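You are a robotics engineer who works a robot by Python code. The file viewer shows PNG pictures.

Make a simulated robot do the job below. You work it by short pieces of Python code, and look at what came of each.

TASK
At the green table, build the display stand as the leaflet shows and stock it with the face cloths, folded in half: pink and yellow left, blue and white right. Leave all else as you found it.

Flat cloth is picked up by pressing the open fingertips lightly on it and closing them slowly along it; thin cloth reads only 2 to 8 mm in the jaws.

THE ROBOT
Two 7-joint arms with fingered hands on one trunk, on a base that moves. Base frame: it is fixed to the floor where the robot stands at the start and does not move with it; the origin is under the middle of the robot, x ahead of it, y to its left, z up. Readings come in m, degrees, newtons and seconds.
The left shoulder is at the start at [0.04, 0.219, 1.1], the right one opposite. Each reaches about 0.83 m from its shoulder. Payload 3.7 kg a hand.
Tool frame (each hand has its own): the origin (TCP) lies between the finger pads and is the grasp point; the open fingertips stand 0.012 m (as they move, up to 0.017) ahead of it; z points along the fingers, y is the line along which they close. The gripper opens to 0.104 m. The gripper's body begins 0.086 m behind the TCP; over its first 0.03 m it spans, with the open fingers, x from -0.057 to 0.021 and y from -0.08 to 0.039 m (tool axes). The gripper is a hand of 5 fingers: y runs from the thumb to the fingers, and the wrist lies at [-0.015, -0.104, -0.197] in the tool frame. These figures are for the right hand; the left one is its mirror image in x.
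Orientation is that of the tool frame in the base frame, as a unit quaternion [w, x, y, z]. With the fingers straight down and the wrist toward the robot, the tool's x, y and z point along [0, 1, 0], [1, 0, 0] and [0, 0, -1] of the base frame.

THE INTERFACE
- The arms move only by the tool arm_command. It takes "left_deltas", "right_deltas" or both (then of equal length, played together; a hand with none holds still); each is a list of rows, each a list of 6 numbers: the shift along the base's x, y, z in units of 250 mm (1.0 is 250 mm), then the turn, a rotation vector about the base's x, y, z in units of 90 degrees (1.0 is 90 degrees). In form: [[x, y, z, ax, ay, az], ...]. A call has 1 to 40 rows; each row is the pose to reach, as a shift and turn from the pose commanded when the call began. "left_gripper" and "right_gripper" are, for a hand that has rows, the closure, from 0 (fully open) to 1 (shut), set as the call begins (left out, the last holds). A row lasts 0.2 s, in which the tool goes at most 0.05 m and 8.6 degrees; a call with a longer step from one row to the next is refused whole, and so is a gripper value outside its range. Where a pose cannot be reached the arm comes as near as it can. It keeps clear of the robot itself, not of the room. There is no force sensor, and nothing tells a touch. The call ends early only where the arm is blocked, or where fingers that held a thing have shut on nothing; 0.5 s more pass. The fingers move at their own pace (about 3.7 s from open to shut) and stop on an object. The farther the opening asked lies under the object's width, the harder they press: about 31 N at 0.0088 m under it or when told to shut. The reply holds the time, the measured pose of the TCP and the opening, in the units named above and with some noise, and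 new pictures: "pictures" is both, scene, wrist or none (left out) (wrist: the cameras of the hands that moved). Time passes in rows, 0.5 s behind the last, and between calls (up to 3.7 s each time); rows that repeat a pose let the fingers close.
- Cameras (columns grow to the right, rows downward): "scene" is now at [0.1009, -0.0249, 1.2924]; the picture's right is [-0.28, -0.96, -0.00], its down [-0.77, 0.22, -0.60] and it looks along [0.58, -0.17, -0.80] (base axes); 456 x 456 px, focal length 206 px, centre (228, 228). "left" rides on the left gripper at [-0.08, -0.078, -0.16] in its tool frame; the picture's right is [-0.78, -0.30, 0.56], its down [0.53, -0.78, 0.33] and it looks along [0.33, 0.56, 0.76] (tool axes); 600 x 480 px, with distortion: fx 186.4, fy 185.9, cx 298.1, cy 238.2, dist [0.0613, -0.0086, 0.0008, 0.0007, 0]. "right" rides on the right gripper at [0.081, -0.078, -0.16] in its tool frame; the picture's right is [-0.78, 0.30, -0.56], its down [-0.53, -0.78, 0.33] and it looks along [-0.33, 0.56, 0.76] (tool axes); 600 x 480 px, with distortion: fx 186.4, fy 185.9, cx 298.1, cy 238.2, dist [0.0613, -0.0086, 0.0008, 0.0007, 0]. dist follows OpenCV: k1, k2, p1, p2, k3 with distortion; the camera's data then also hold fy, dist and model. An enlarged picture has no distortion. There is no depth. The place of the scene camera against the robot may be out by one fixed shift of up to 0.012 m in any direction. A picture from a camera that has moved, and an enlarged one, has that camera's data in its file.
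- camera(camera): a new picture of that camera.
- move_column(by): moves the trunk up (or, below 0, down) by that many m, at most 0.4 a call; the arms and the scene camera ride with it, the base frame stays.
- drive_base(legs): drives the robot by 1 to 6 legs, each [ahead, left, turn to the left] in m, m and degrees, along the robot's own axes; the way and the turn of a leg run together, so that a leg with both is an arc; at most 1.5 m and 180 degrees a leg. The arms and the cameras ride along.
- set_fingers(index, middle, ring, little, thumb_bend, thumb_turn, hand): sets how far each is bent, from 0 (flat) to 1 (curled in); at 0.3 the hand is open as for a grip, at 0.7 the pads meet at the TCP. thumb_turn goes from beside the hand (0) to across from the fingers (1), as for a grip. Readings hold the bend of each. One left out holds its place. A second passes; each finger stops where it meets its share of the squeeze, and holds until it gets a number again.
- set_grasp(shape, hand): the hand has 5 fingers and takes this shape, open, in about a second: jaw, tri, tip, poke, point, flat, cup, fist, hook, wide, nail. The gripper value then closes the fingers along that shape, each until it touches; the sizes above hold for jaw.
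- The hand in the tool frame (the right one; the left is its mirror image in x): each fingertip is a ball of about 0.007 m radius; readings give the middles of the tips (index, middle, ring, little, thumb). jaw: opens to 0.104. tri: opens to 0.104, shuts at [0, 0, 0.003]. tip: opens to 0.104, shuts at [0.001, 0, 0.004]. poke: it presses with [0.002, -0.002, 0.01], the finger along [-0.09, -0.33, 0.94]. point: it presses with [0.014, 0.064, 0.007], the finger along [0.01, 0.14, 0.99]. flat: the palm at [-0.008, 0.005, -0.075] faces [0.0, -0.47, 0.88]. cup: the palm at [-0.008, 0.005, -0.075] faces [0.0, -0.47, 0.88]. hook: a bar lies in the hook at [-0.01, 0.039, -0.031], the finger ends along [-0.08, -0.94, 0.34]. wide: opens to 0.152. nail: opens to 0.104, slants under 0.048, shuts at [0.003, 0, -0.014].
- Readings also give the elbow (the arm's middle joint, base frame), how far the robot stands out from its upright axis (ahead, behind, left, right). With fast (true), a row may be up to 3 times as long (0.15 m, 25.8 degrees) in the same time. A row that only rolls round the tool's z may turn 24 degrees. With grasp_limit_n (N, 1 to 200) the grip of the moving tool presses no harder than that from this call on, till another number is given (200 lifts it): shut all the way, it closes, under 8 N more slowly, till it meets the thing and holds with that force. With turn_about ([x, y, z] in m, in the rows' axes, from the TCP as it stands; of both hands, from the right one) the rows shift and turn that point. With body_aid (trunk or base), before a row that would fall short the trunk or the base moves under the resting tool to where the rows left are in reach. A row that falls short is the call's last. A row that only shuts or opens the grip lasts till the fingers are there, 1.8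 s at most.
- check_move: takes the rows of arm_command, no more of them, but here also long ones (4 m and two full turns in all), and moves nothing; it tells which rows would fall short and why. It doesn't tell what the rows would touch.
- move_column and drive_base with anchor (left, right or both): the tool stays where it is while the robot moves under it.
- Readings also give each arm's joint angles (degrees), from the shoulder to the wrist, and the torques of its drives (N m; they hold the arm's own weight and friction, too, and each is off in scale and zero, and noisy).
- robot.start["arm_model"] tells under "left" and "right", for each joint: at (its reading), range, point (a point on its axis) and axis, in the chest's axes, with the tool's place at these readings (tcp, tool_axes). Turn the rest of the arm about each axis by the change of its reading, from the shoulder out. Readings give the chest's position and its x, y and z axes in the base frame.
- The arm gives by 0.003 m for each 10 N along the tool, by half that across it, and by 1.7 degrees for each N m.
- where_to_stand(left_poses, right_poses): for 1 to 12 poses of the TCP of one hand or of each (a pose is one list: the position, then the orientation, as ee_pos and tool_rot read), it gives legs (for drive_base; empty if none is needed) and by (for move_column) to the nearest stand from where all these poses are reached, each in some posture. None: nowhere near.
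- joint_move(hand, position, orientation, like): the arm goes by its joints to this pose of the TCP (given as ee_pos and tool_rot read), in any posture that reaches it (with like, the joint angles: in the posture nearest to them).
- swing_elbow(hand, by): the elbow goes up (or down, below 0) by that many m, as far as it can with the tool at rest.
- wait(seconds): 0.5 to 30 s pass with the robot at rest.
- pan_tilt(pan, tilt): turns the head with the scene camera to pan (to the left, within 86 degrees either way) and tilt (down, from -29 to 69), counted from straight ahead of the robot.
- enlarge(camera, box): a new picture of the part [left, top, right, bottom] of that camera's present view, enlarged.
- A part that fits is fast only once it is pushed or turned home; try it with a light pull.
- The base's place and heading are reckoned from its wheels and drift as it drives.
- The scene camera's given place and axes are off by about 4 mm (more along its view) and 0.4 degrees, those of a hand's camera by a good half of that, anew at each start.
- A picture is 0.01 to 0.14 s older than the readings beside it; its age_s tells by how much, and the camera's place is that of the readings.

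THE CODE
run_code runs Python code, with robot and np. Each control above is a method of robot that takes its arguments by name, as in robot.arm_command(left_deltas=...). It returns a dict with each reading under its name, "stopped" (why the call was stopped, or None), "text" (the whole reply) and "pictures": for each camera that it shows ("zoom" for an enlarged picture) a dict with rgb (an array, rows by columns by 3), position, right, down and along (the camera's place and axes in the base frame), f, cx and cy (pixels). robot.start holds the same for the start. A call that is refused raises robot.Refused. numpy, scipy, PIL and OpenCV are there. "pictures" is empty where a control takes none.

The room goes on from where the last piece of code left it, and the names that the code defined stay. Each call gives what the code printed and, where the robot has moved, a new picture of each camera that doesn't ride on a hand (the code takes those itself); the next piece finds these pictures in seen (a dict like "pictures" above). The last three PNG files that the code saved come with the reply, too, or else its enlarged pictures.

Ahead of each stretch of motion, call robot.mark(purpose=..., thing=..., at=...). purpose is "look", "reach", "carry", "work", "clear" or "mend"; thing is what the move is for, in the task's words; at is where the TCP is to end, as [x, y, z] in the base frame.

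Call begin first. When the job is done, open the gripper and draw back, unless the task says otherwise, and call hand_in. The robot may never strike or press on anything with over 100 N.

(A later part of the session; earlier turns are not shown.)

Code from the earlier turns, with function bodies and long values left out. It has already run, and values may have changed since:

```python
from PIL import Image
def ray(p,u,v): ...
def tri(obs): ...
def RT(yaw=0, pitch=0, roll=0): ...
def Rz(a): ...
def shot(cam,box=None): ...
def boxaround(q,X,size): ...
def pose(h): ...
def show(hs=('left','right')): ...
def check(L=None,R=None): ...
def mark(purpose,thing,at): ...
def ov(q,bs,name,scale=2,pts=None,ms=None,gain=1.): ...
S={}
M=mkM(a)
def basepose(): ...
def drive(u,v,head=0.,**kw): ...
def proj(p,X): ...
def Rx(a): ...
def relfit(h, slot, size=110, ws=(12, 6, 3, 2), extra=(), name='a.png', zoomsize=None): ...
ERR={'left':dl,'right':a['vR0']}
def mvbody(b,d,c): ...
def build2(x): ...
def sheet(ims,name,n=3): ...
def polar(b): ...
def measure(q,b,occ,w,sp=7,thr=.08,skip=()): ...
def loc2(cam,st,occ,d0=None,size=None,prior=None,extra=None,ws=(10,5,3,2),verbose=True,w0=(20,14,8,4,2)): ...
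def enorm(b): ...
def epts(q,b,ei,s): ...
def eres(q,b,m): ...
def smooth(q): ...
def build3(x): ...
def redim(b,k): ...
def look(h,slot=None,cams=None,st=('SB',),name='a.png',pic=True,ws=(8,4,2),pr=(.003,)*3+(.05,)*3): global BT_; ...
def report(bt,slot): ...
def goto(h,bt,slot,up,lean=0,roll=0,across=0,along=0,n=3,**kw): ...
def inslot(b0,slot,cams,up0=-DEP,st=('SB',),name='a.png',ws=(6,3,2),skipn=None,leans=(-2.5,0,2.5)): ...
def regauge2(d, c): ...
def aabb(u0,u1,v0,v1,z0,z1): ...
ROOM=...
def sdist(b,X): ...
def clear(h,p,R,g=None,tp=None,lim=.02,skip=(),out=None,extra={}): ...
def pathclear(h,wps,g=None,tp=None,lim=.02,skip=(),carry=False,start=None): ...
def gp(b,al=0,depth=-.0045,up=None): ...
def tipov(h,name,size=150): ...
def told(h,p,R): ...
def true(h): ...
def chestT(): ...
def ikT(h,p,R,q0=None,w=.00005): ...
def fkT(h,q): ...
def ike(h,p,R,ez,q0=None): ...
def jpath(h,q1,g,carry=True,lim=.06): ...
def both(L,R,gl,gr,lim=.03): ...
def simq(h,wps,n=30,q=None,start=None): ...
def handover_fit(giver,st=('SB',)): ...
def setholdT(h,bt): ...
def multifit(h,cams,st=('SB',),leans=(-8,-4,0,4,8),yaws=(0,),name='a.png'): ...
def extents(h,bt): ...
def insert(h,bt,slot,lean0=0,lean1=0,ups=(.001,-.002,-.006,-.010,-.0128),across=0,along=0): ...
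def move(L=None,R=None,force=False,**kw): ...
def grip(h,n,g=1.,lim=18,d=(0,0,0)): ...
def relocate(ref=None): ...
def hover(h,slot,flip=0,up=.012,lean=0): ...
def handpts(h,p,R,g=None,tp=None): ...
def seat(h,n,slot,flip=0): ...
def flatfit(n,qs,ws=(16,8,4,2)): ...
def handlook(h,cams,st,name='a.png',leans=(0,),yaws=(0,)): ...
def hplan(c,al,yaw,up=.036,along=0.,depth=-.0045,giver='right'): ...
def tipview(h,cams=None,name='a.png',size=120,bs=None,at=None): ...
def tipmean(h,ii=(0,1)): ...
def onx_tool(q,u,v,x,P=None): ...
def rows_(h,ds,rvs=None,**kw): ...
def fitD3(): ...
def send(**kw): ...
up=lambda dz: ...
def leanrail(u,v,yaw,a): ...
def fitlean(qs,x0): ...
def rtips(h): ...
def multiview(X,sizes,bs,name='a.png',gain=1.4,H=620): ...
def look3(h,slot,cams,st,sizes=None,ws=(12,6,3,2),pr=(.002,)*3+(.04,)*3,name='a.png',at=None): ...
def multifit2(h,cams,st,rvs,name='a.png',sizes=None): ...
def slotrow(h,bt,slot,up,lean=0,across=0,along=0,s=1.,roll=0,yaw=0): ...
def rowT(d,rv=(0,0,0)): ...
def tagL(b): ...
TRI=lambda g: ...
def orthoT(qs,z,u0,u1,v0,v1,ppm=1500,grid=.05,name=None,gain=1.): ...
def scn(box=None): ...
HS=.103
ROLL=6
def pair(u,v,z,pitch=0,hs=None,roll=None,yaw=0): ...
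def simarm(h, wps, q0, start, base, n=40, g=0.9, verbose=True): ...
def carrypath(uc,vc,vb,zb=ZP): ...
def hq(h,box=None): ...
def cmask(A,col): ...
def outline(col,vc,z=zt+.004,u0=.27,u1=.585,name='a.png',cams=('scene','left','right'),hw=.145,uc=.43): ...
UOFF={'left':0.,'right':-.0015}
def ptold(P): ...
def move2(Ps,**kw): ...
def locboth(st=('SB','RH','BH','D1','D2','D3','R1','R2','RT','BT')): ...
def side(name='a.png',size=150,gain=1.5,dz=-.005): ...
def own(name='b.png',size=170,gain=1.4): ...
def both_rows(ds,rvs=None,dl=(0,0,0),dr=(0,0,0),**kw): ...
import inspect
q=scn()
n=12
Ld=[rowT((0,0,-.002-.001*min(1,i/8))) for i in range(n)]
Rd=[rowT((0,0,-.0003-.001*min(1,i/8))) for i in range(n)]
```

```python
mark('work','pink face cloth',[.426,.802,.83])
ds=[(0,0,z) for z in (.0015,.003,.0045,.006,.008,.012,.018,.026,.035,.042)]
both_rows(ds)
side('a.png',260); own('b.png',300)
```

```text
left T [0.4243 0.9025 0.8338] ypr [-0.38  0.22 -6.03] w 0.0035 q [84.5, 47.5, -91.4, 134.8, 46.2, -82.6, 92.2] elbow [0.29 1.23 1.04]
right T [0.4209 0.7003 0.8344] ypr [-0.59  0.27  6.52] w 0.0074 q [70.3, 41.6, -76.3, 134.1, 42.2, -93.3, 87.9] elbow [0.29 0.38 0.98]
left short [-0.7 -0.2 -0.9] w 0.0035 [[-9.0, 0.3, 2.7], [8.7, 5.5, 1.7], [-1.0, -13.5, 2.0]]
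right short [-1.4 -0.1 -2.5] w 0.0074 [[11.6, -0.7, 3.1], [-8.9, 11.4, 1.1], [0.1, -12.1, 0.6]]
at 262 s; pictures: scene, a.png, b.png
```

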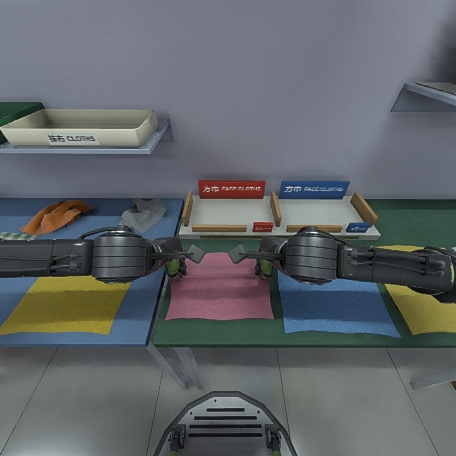

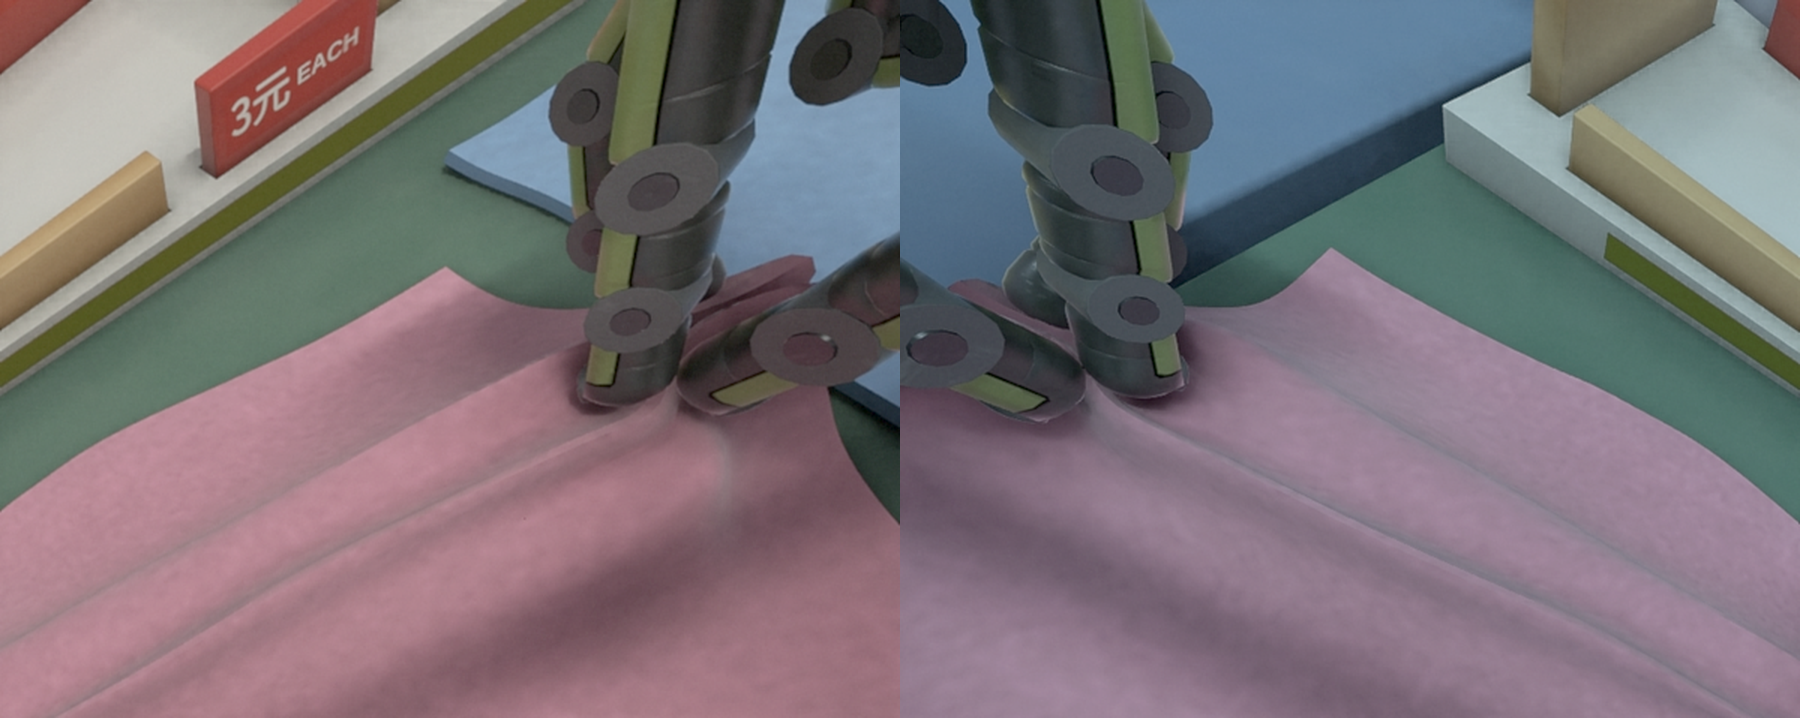

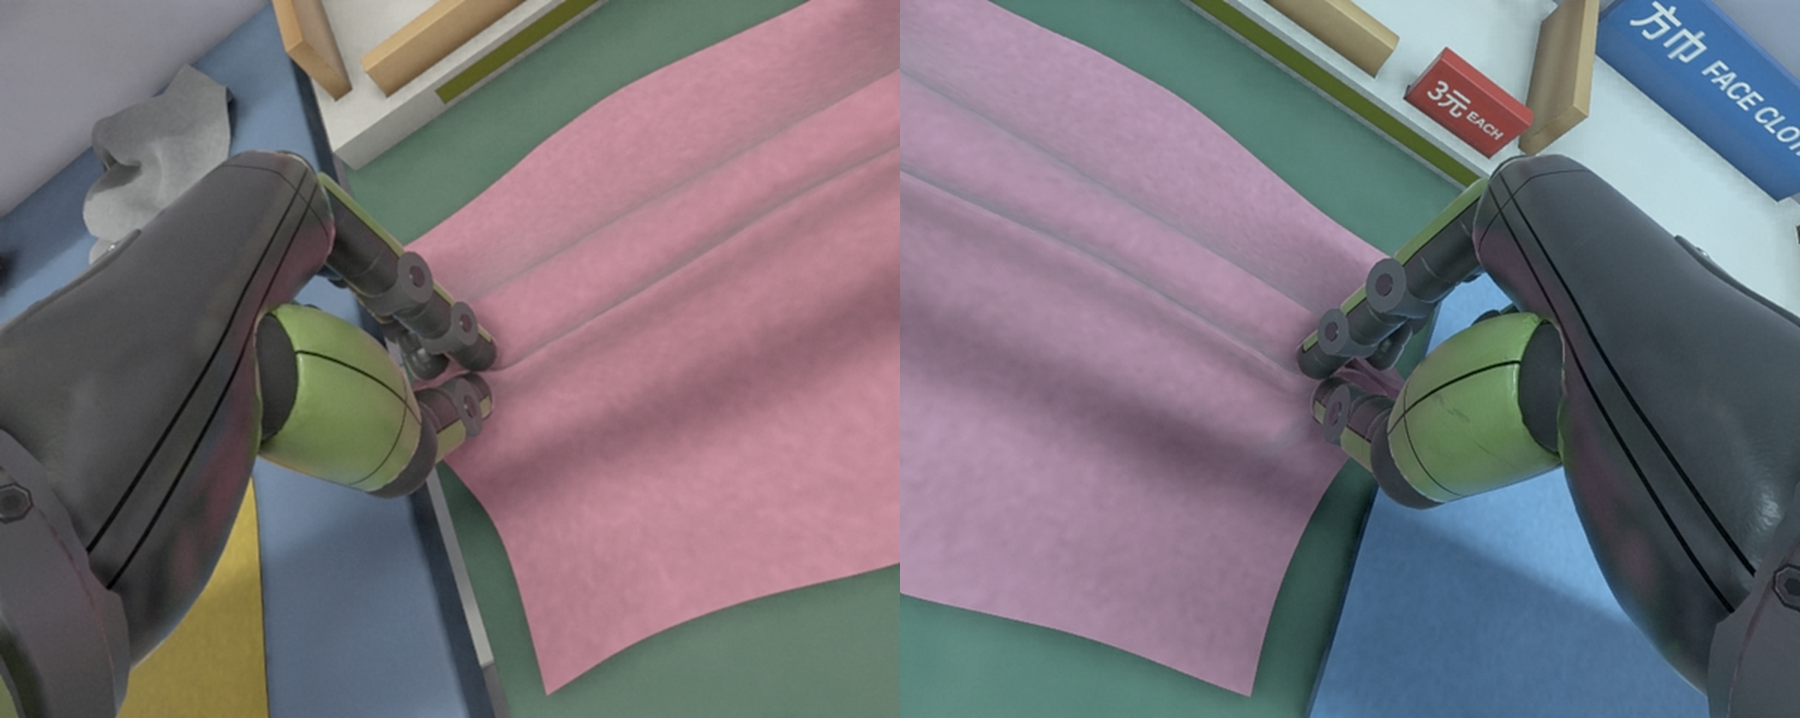

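```python
Ps=[pair(.435,.801,.89,2),pair(.48,.792,.955,10)]
W=[ptold(P) for P in Ps]; L=[w['left'] for w in W]; R=[w['right'] for w in W]
check(L,R); both(L,R,None,None)
for h,w in(('left',L),('right',R)): simarm(h,w,S[h+'_joints'] if h+'_joints' in S else None,pose(h),basepose()[0])
```

```text
every row is in reach
left fingertips at the last pose, as now bent (base frame): [[0.701, 0.714, 0.96], [0.71, 0.73, 0.961], [0.697, 0.757, 1.024], [0.698, 0.77, 1.026], [0.691, 0.725, 0.958]]
right fingertips at the last pose, as now bent (base frame): [[0.645, 0.54, 0.959], [0.651, 0.517, 0.961], [0.618, 0.503, 1.022], [0.612, 0.492, 1.025], [0.631, 0.533, 0.958]]
{'hands': (20.4, 'cam/cam', 1.0)}
Traceback (most recent call last):
  File "code195", line 4, in <module>
    for h,w in(('left',L),('right',R)): simarm(h,w,S[h+'_joints'] if h+'_joints' in S else None,pose(h),basepose()[0])
                                        ~~~~~~^^^^^^^^^^^^^^^^^^^^^^^^^^^^^^^^^^^^^^^^^^^^^^^^^^^^^^^^^^^^^^^^^^^^^^^^
  File "code185", line 13, in simarm
    t_,Rt_,pts,ax=fk(h,q,True); J=np.r_[np.cross(ax,t_-pts).T,ax.T]; e=np.r_[p-t_,Rot.from_matrix(R@Rt_.T).as_rotvec()]
                  ~~^^^^^^^^^^
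  File "code18", line 7, in fk
    Ri=Rot.from_rotvec(a*np.radians(q[i]-m['at'][i])).as_matrix()
                                    ~^^^
IndexError: too many indices for array: array is 0-dimensional, but 1 were indexed
at 262 s; pictures: scene
```

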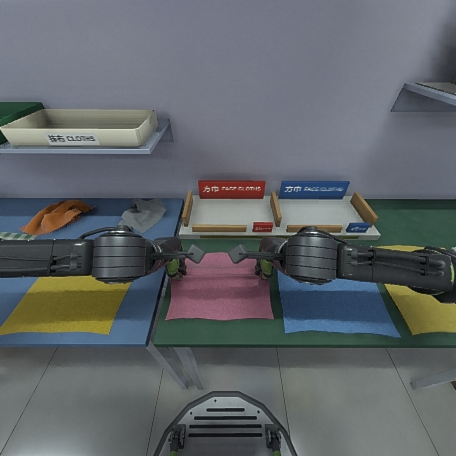

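```python
print([k for k in S.keys()])
jk=[k for k in S if 'joint' in k]; print(jk)
```

```text
['stopped', 'text', 't', 'left_ee_pos', 'left_tool_rot', 'left_width', 'left_shape', 'left_bend', 'left_fingertips', 'left_joint angles', 'left_joint torques', 'left_elbow', 'right_ee_pos', 'right_tool_rot', 'right_width', 'right_shape', 'right_bend', 'right_fingertips', 'right_joint angles', 'right_joint torques', 'right_elbow', 'trunk travel left (down, up)', 'robot x, y, heading', 'stands out', 'chest position', 'chest axes', 'head pan, tilt', 'arm_model', "left joints allow a turn about the tool's z of", "right joints allow a turn about the tool's z of", 'right hand out of reach, approached as far as the arm can']
['left_joint angles', 'left_joint torques', 'right_joint angles', 'right_joint torques', "left joints allow a turn about the tool's z of", "right joints allow a turn about the tool's z of"]
at 262 s; pictures: none, as the robot has not moved
```

```python
def simboth(Ps,base=None):
    W=[ptold(P) for P in Ps]; L=[w['left'] for w in W]; R=[w['right'] for w in W]
    for h,w in(('left',L),('right',R)): simarm(h,w,S[h+'_joint angles'],pose(h),basepose()[0] if base is None else base)
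    if base is None: both(L,R,None,None)
    return L,R
simboth(Ps)
Ps2=Ps+[pair(.58,.778,.97,25),pair(.70,.771,.95,42),pair(.745,.771,.925,45),pair(.70,.771,.865,42),pair(.655,.771,.822,35)]
L,R=simboth(Ps2)
print(ROOM.keys())
```

```text
left end q [ 98.  43. -82. 127.  56. -87.  86.] margins [ 72.  66.  56.   9. 106.  28.  80.] elbow [0.3  1.21 1.1 ] minz 1.04 {}
right end q [ 84.  41. -67. 128.  51. -97.  81.] margins [ 86.  63.  71.  10. 111.  17.  84.] elbow [0.31 0.38 1.04] minz 0.98 {}
{'hands': (20.4, 'cam/cam', 1.0)}
left end q [ 75.  31. -95.  97.   1. -64. 100.] margins [ 72.  48.  52.   9. 105.  27.  71.] elbow [0.33 1.16 0.99] minz 0.99 {'shelf2': (18.2, 'palm', 0.49), 'D2': (21.6, 'f3', 1.0), 'R1': (7.0, 'th', 1.0)}
right end q [ 63.  37. -78. 100.  -2. -61.  88.] margins [ 86.  53.  69.  10. 110.  17.  83.] elbow [0.29 0.4  0.94] minz 0.94 {'RT': (-5.1, 'th', 1.0), 'D3': (20.1, 'f3', 1.0)}
{'hands': (0.0, 'cam/cam', 0.74)}
dict_keys(['table', 'wall', 'shelf', 'plate1', 'leaflet', 'shelf2', 'plate2'])
at 262 s; pictures: none, as the robot has not moved
```

```python
def pair(u,v,z,pitch=0,hs=None,roll=None,yaw=0):
    hs=HS if hs is None else hs; roll=ROLL if roll is None else roll; c=np.array([u,v,z]); ax=Rz(yaw)[:,1]; out={}
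    for h,s in(('left',1),('right',-1)): out[h]=(c+s*hs*ax,Rz(yaw)@RT(0,pitch)@RT(0,0).T@Rx(-s*roll)@RT(0,0))
    return out
Ps=[pair(.43,.801,.89,2),pair(.48,.792,.958,10)]
mark('carry','pink face cloth',[.48,.792,.958])
move2(Ps,step=.02)
side('a.png',420,dz=-.05)
q=scn(); ov(scn(boxaround(q,[[.48,.79,.9]],200)),[],'b.png',1.5)
```

```text
left T [0.4799 0.8928 0.9653] ypr [-0.51 10.23 -5.9 ] w 0.0035 q [97.6, 44.0, -81.3, 127.8, 56.5, -86.7, 84.4] elbow [0.3  1.22 1.1 ]
right T [0.4757 0.6904 0.9636] ypr [-0.86  9.79  6.49] w 0.0074 q [83.8, 40.5, -65.9, 128.2, 51.9, -96.8, 79.5] elbow [0.31 0.38 1.04]
at 264 s; pictures: scene, a.png, b.png
```

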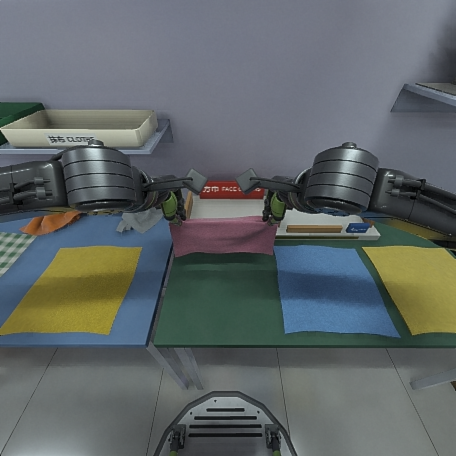

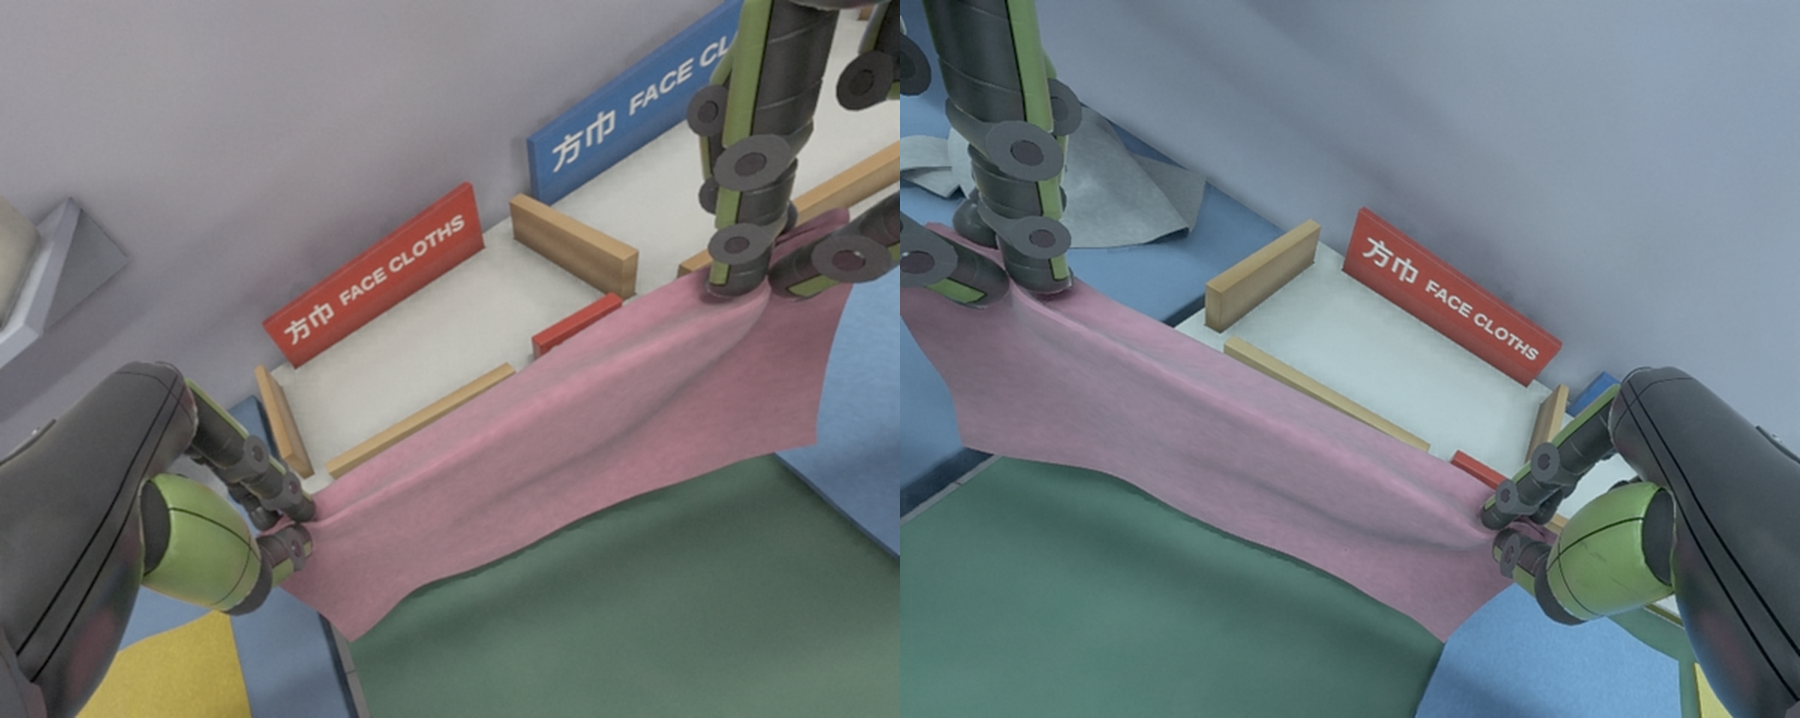

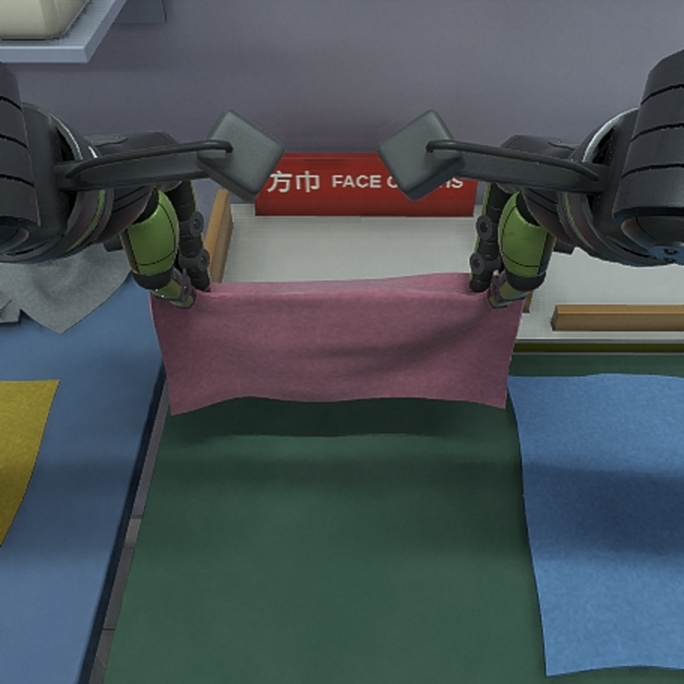

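```python
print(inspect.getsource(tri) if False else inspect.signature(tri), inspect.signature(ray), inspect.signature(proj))
zs={}
for cam,o in(('left','right'),('right','left')):
    q=shot(cam); zs[cam]=hq(cam,boxaround(q,[true(o)[0]+[0,0,-.05]],420))
q=scn(); zs['scene']=scn(boxaround(q,[[.48,.79,.9]],200))
for k,z in zs.items(): print(k,z['rgb'].shape)
def tri3(obs):
    A=np.zeros((3,3)); b=np.zeros(3); rs=[]
    for q,px in obs:
        o=np.array(q['position']); d=np.array(q['along'])+np.array(q['right'])*(px[0]-q['cx'])/q['f']+np.array(q['down'])*(px[1]-q['cy'])/q['f']; d/=np.linalg.norm(d); P=np.eye(3)-np.outer(d,d); A+=P; b+=P@o; rs.append((P,o))
    X=np.linalg.solve(A,b); return X.round(4),[round(float(np.linalg.norm(P@(X-o)))*1e3,1) for P,o in rs]
print(tri3([(zs['scene'],np.array([171,415])/1.5),(zs['left'],np.array([351,641])/1.5),(zs['right'],np.array([63,445])/1.5)]))
print(tri3([(zs['scene'],np.array([505,408])/1.5),(zs['left'],np.array([817,444])/1.5),(zs['right'],np.array([543,642])/1.5)]))
print(true('left')[0],true('right')[0])
```

```text
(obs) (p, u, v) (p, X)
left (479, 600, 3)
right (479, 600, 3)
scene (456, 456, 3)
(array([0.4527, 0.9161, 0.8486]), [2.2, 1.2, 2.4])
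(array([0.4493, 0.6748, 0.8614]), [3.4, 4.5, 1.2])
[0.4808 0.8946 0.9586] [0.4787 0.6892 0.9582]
at 266 s; pictures: 3393_zoom.png, 3395_zoom.png, 3397_zoom.png
```

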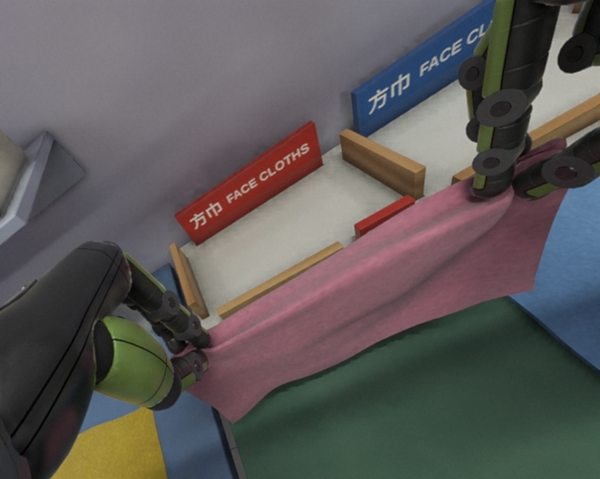

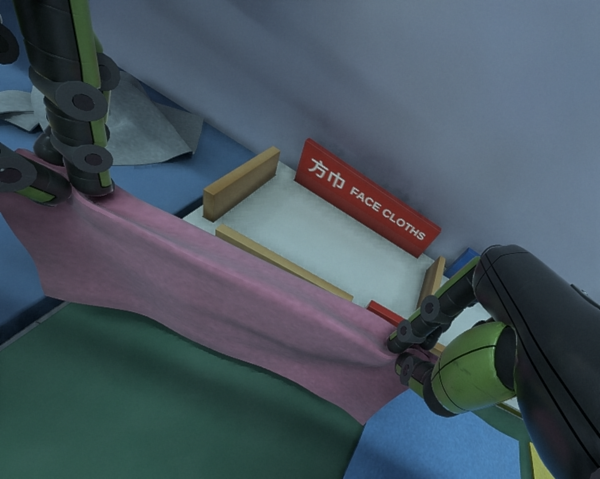

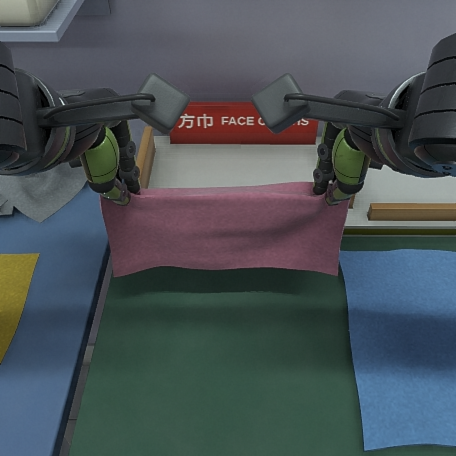

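```python
Ps=[pair(.56,.778,.968,24),pair(.65,.769,.96,40),pair(.72,.769,.942,45),pair(.762,.769,.922,45)]
L,R=simboth(Ps); check(L,R)
Ps2=Ps+[pair(.735,.769,.893,42),pair(.70,.769,.865,34),pair(.665,.769,.834,22),pair(.642,.769,.813,12)]
_=simboth(Ps2)
```

```text
left end q [ 82.  24. -91.  75.  -0. -46.  94.] margins [ 73.  47.  56.  17. 108.  28.  78.] elbow [0.35 1.12 1.02] minz 1.02 {'shelf2': (15.8, 'wristbig', 1.0), 'arm-shelf2': (31.0, '', 0.97)}
right end q [ 72.  29. -74.  78.  -1. -44.  81.] margins [ 86.  52.  73.  16. 112.  19.  91.] elbow [0.33 0.44 0.98] minz 0.98 {}
{'hands': (22.6, 'cam/cam', 1.0)}
every row is in reach
left fingertips at the last pose, as now bent (base frame): [[0.966, 0.613, 0.927], [0.973, 0.63, 0.93], [0.93, 0.666, 0.97], [0.93, 0.679, 0.971], [0.959, 0.624, 0.918]]
right fingertips at the last pose, as now bent (base frame): [[0.91, 0.439, 0.925], [0.913, 0.416, 0.934], [0.852, 0.412, 0.969], [0.844, 0.401, 0.97], [0.899, 0.43, 0.919]]
left end q [ 84.  30. -94.  90.  38. -59.  79.] margins [ 73.  47.  53.  17. 108.  28.  77.] elbow [0.34 1.15 1.03] minz 1.01 {'shelf2': (14.0, 'wristbig', 0.56), 'arm-shelf2': (29.0, '', 0.56), 'R1': (1.5, 'th', 1.0), 'D2': (17.0, 'f3', 1.0)}
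right end q [ 72.  36. -78.  93.  35. -62.  68.] margins [ 86.  52.  69.  16. 112.  19.  90.] elbow [0.31 0.4  0.98] minz 0.97 {'D3': (13.1, 'f2', 1.0), 'RT': (-10.2, 'th', 1.0)}
{'hands': (22.6, 'cam/cam', 0.56)}
at 266 s; pictures: scene
```

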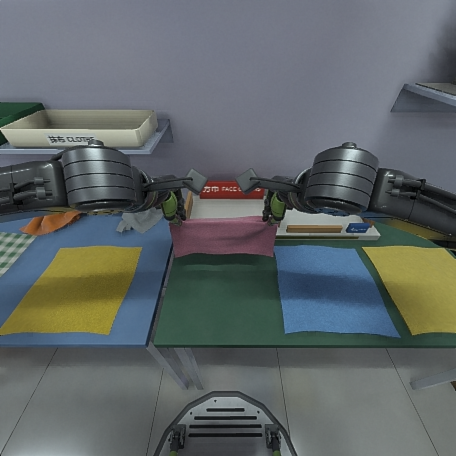

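```python
for u in(.64,.65,.66):
  for z in(.815,.822,.83):
    out=[]
    for p in(-10,0,10):
        P=pair(u,.769,z,p); r=[]
        for g in(1,.7):
            c=clear('right',*told('right',*P['right']),tp=TRI(g),lim=.04,skip=('table',)); r.append(c.get('RT',(40,))[0])
        c=clear('left',*told('left',*P['left']),tp=TRI(1)*[-1,1,1],lim=.04,skip=('table',)); r.append(c.get('shelf2',(40,))[0])
        out.append((p,r))
    print(u,z,out)
```

```text
0.64 0.815 [(-10, [3.0, -7.5, -13.1]), (0, [-0.5, -10.4, 9.8]), (10, [-4.3, -13.5, 40])]
0.64 0.822 [(-10, [6.7, -5.0, -15.6]), (0, [4.1, -7.1, 6.7]), (10, [1.0, -9.0, 38.3])]
0.64 0.83 [(-10, [10.7, 2.2, -17.5]), (0, [9.3, -1.6, 3.8]), (10, [7.1, -4.2, 34.7])]
0.65 0.815 [(-10, [11.6, 0.8, -14.9]), (0, [8.0, -3.6, 4.1]), (10, [4.2, -8.4, 34.9])]
0.65 0.822 [(-10, [15.1, 3.9, -17.5]), (0, [11.6, 0.7, 0.8]), (10, [7.9, -3.2, 31.2])]
0.65 0.83 [(-10, [19.2, 7.9, -19.5]), (0, [16.9, 5.5, -2.3]), (10, [13.4, 2.4, 27.3])]
0.66 0.815 [(-10, [20.8, 9.5, -15.3]), (0, [17.3, 4.4, -0.6]), (10, [12.6, 0.3, 28.4])]
0.66 0.822 [(-10, [23.7, 12.7, -17.8]), (0, [20.0, 8.6, -4.2]), (10, [16.4, 3.4, 24.5])]
0.66 0.83 [(-10, [27.8, 16.5, -19.8]), (0, [24.4, 13.5, -7.5]), (10, [20.7, 9.2, 20.4])]
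at 266 s; pictures: none, as the robot has not moved
```

```python
Ps=[pair(.56,.778,.968,24),pair(.65,.769,.96,41),pair(.72,.769,.942,46),pair(.762,.769,.92,46)]
mark('carry','pink face cloth',[.762,.769,.92])
move2(Ps,step=.022)
def look3(c,sz=(420,420,130),name='a.png',name2='b.png',gain=1.4):
    global zs; zs={}
    for cam,s in(('left',sz[0]),('right',sz[1])):
        q=shot(cam); zs[cam]=hq(cam,boxaround(q,[c],s))
    q=scn(); zs['scene']=scn(boxaround(q,[c],sz[2]))
    sheet([ov(zs[k],[],None,1.5,gain=gain) for k in('left','right')],name,2); ov(zs['scene'],[],name2,2,gain=1.2)
look3([.75,.77,.86])
```

```text
left T [0.761  0.8705 0.9264] ypr [-0.17 45.93 -5.83] w 0.0034 q [82.7, 24.7, -91.6, 76.4, -1.7, -47.1, 96.1] elbow [0.35 1.12 1.02]
right T [0.7576 0.667  0.9252] ypr [-1.26 45.85  6.64] w 0.007 q [71.8, 29.4, -74.2, 79.5, -3.4, -44.3, 82.5] elbow [0.33 0.43 0.98]
at 270 s; pictures: scene, a.png, b.png
```

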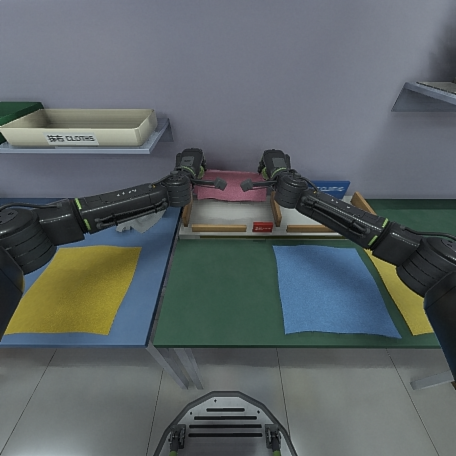

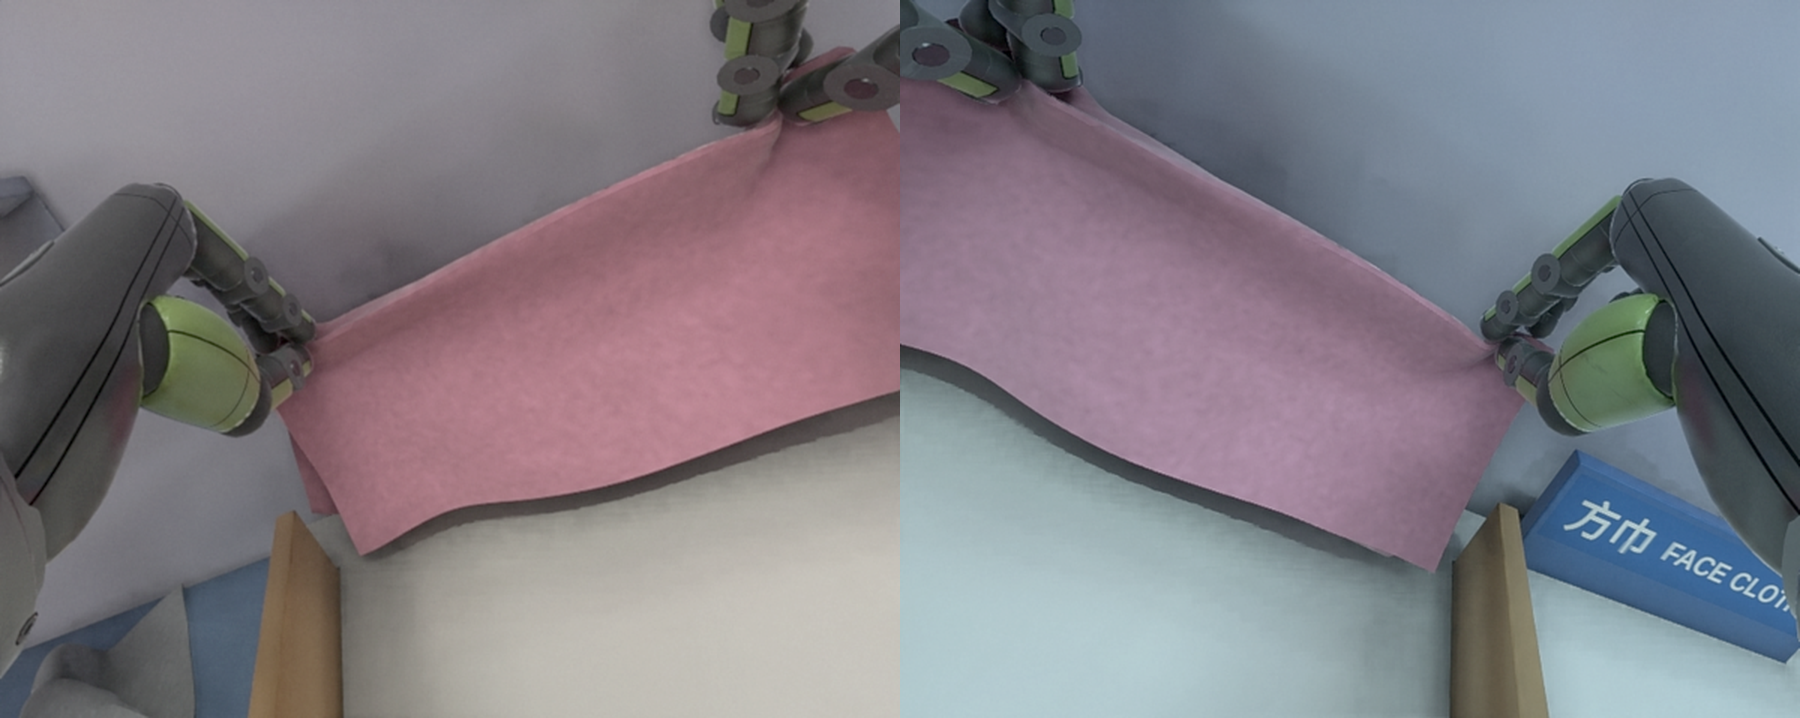

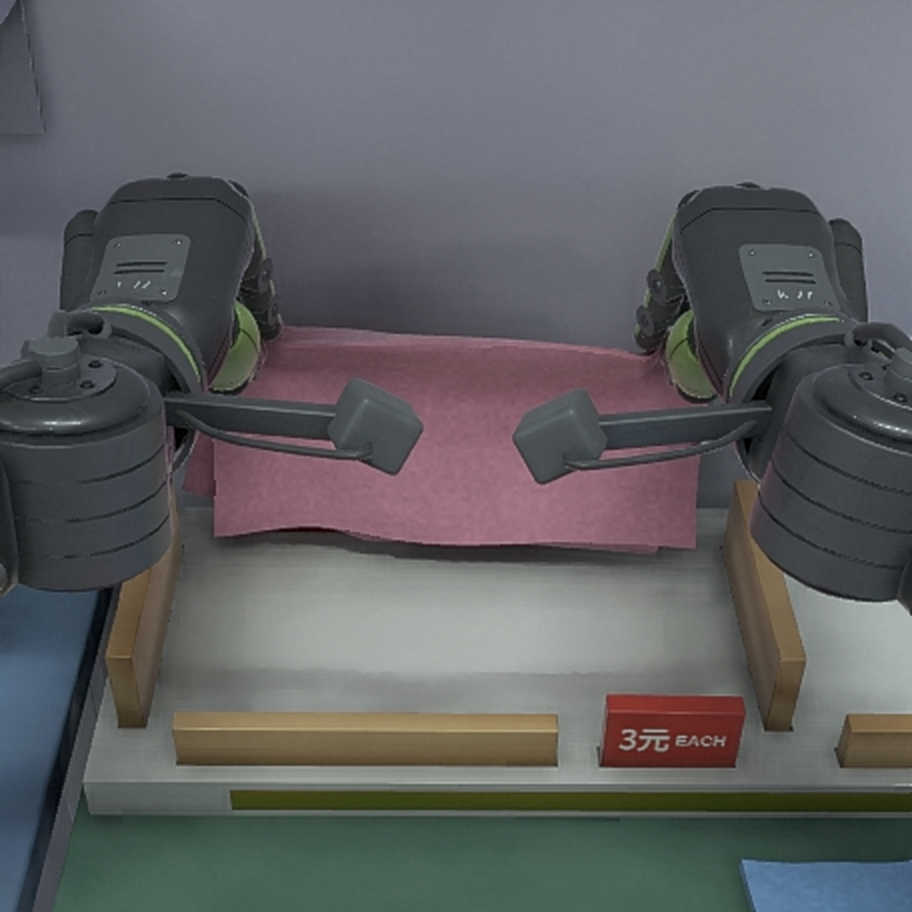

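```python
print({k:(v[:3]*1e3).round(1) for k,v in ERR.items()})
CB=dict(M['RH']); print({k:(v if not hasattr(v,'shape') else v.round(3).tolist()) for k,v in CB.items()})
qL=hq('left'); qR=hq('right'); sheet([ov(qL,list(M.values()),None,1.5,gain=1.4),ov(qR,list(M.values()),None,1.5,gain=1.4)],'a.png',2)
print('nearL',tri3([(zs['scene'],np.array([216,538])/2),(zs['left'],np.array([363,555])/1.5)]))
print('farL',tri3([(zs['scene'],np.array([183,490])/2),(zs['left'],np.array([313,513])/1.5)]))
print('nearR',tri3([(zs['scene'],np.array([696,548])/2),(zs['right'],np.array([535,573])/1.5)]))
print('farR',tri3([(zs['scene'],np.array([657,553])/2),(zs['right'],np.array([493,558])/1.5)]))
```

```text
{'left': array([ 1. ,  1.8, -6.7]), 'right': array([ 3.1, -1.2, -5.4]), 'scene': array([ 1.3, -7.8, -0.9])}
{'p': [0.785, 0.771, 0.782], 'R': [[1.0, 0.0, 0.0], [-0.0, 1.0, 0.0], [0.0, 0.0, 1.0]], 'dim': [0.012, 0.245, 0.086], 'E': [[[-0.006, 0.122, 0.086], [-0.006, -0.122, 0.086]], [[0.006, 0.122, 0.086], [0.006, -0.122, 0.086]], [[-0.006, 0.122, 0.086], [0.006, 0.122, 0.086]], [[-0.006, -0.122, 0.086], [0.006, -0.122, 0.086]], [[-0.006, 0.122, 0.0], [-0.006, -0.122, 0.0]], [[0.006, 0.122, 0.0], [0.006, -0.122, 0.0]], [[-0.006, 0.122, 0.0], [0.006, 0.122, 0.0]], [[-0.006, -0.122, 0.0], [0.006, -0.122, 0.0]], [[-0.006, 0.122, 0.086], [-0.006, 0.122, 0.0]], [[-0.006, -0.122, 0.086], [-0.006, -0.122, 0.0]], [[0.006, 0.122, 0.086], [0.006, 0.122, 0.0]], [[0.006, -0.122, 0.086], [0.006, -0.122, 0.0]]], 'col': 'red'}
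nearL (array([0.7435, 0.893 , 0.8136]), [1.9, 1.9])
farL (array([0.7598, 0.9104, 0.8314]), [2.3, 2.3])
nearR (array([0.7353, 0.646 , 0.8158]), [0.5, 0.5])
farR (array([0.7418, 0.664 , 0.8082]), [0.2, 0.2])
at 270 s; pictures: a.png
```

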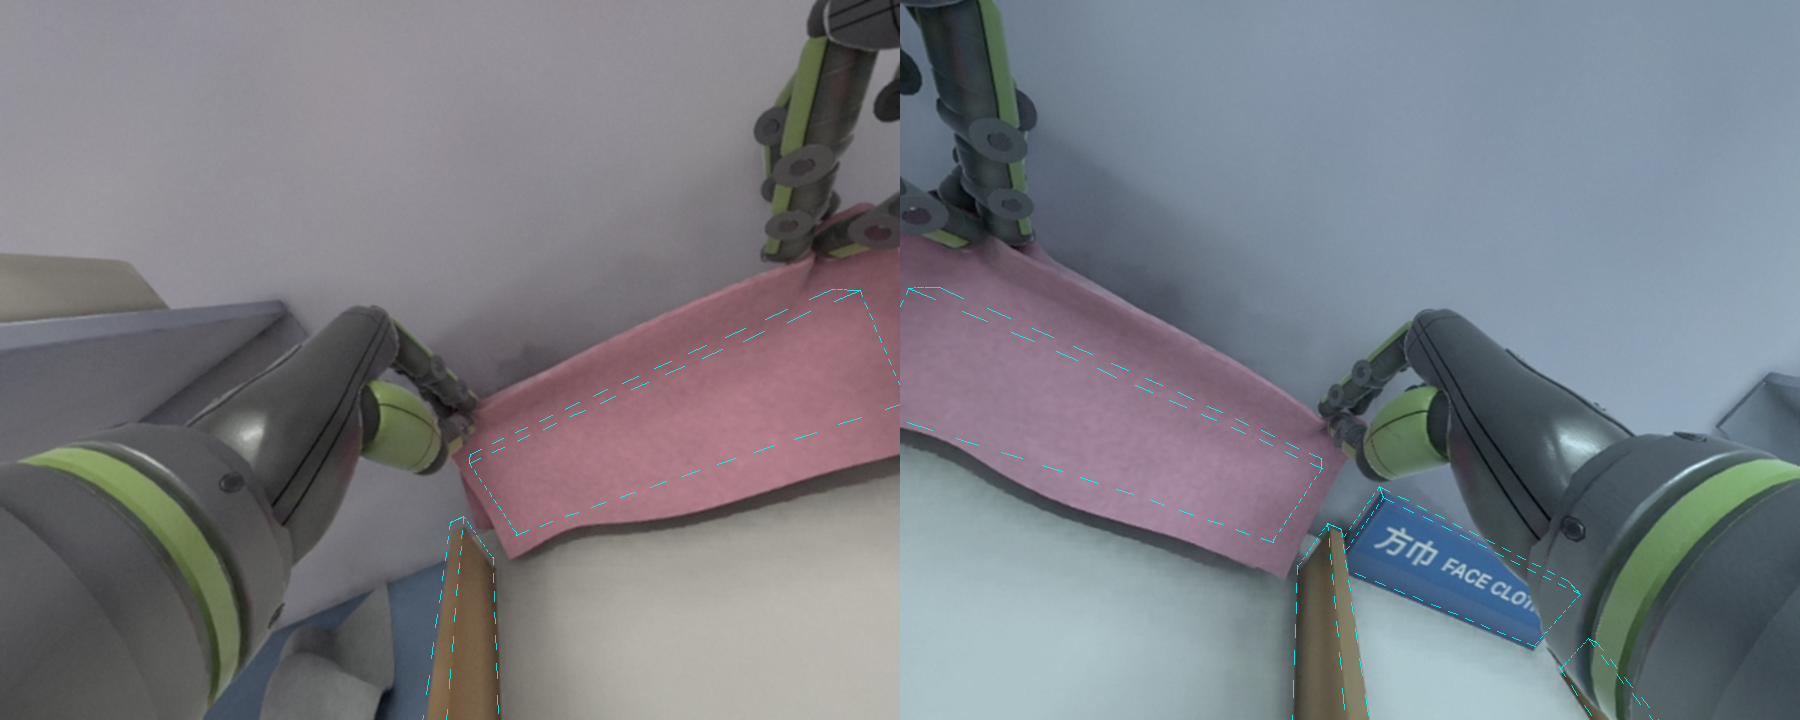

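```python
Ps=[pair(.762,.764,.903,46),pair(.748,.763,.896,45),pair(.728,.763,.889,41),pair(.705,.763,.876,35)]
mark('carry','pink face cloth',[.705,.763,.876])
move2(Ps,step=.009,astep=3)
look3([.715,.77,.83],(440,440,130))
```

```text
left T [0.7041 0.8647 0.8829] ypr [ 0.06 34.99 -6.21] w 0.0032 q [82.0, 28.5, -92.6, 88.2, 10.1, -54.9, 90.9] elbow [0.34 1.14 1.02]
right T [0.6998 0.6618 0.8814] ypr [-1.33 34.94  6.68] w 0.0069 q [70.4, 35.4, -76.1, 91.7, 8.6, -52.9, 78.3] elbow [0.31 0.4  0.98]
at 273 s; pictures: scene, a.png, b.png
```

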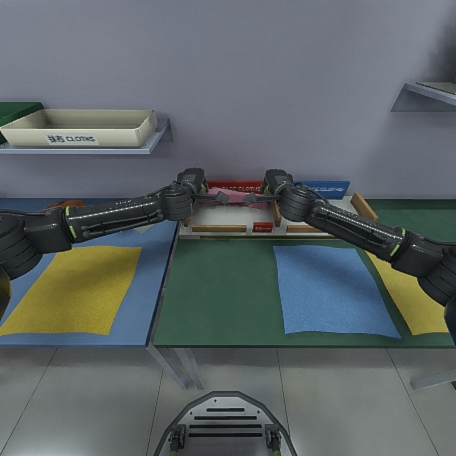

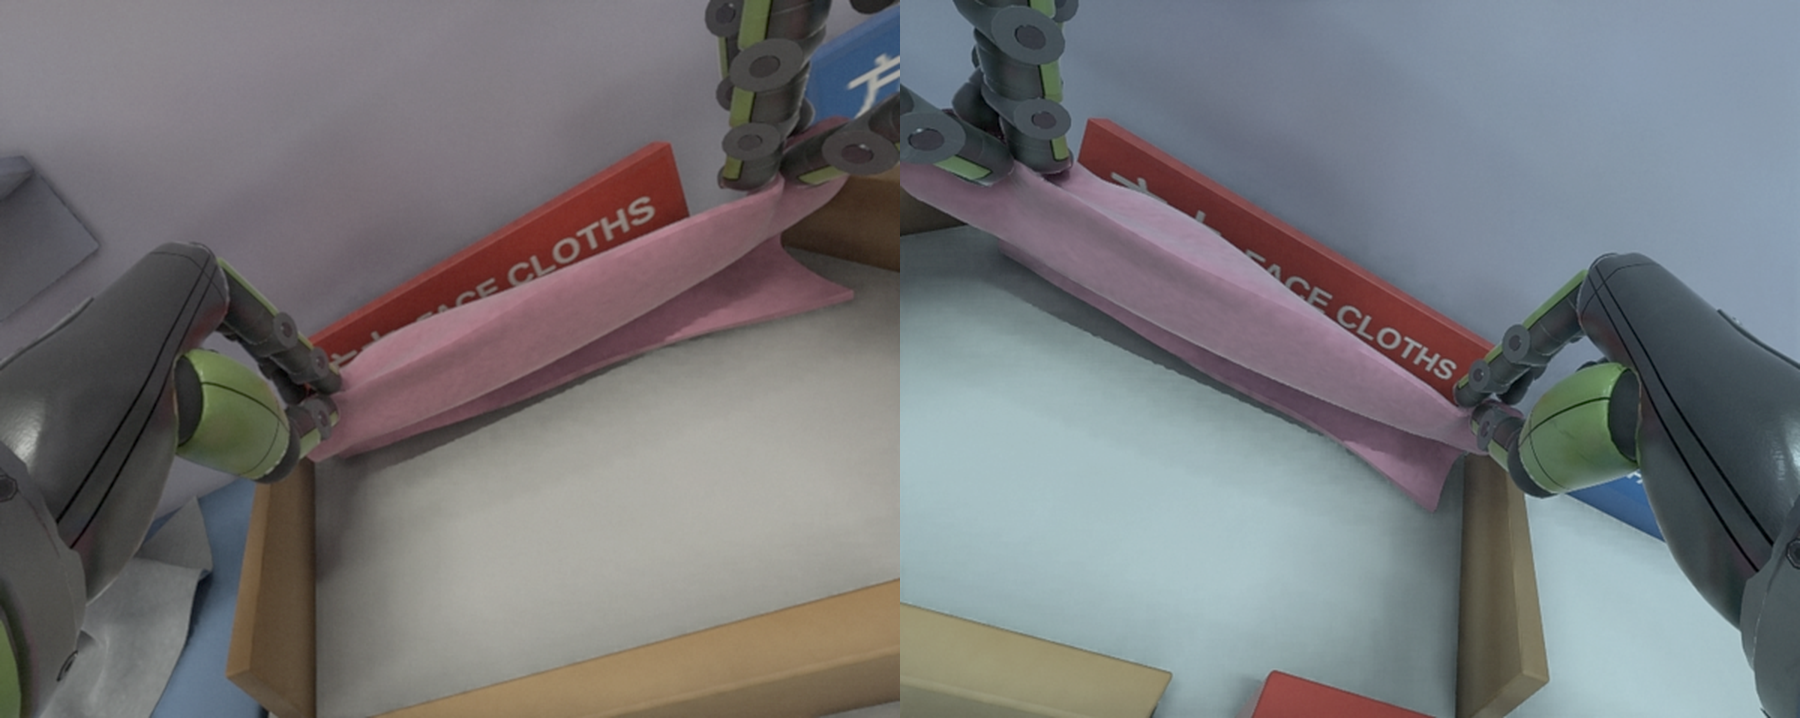

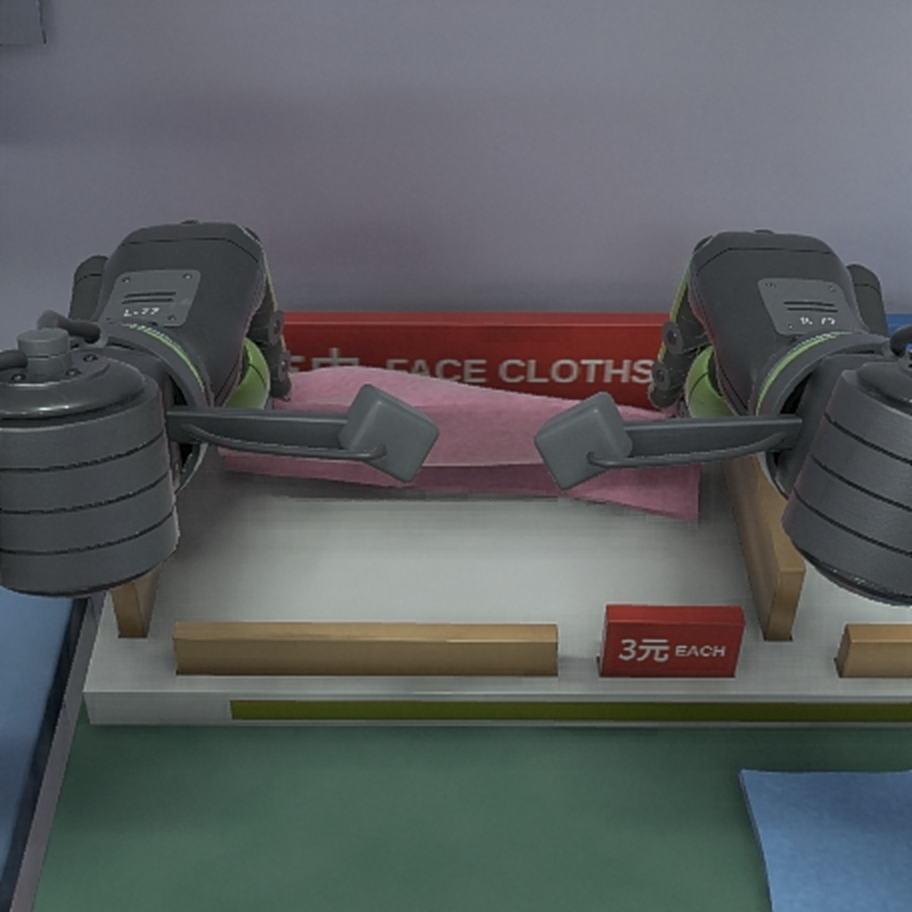

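```python
print('nearR',tri3([(zs['scene'],np.array([697,522])/2),(zs['left'],np.array([853,294])/1.5),(zs['right'],np.array([535,512])/1.5)]))
print('nearL',tri3([(zs['scene'],np.array([224,470])/2),(zs['right'],np.array([100,250])/1.5)]))
import os,glob
fs=sorted(glob.glob('*.png'),key=os.path.getmtime); print(os.getcwd(),len(fs),fs[:60])
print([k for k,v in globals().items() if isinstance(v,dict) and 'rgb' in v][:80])
```

```text
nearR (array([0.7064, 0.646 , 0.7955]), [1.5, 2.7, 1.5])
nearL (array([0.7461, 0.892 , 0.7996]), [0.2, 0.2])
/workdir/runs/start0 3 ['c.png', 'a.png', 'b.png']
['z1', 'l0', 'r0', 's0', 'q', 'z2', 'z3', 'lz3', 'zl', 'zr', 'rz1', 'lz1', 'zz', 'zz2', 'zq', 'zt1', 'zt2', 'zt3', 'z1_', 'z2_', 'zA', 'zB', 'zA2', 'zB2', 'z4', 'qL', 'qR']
at 273 s; pictures: none, as the robot has not moved
```

```python
ks=['z1','z2','z3','lz3','zl','zr','rz1','lz1','zz','zz2','zq','zt1','zt2','zt3','z4']
ims=[Image.fromarray(np.asarray(globals()[k]['rgb']).astype(np.uint8)).resize((360,330)) for k in ks]
sheet(ims,'a.png',5)
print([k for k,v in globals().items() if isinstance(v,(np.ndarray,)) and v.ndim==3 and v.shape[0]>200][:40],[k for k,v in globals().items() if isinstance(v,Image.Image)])
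```

```text
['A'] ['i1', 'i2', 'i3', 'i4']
at 273 s; pictures: a.png
```

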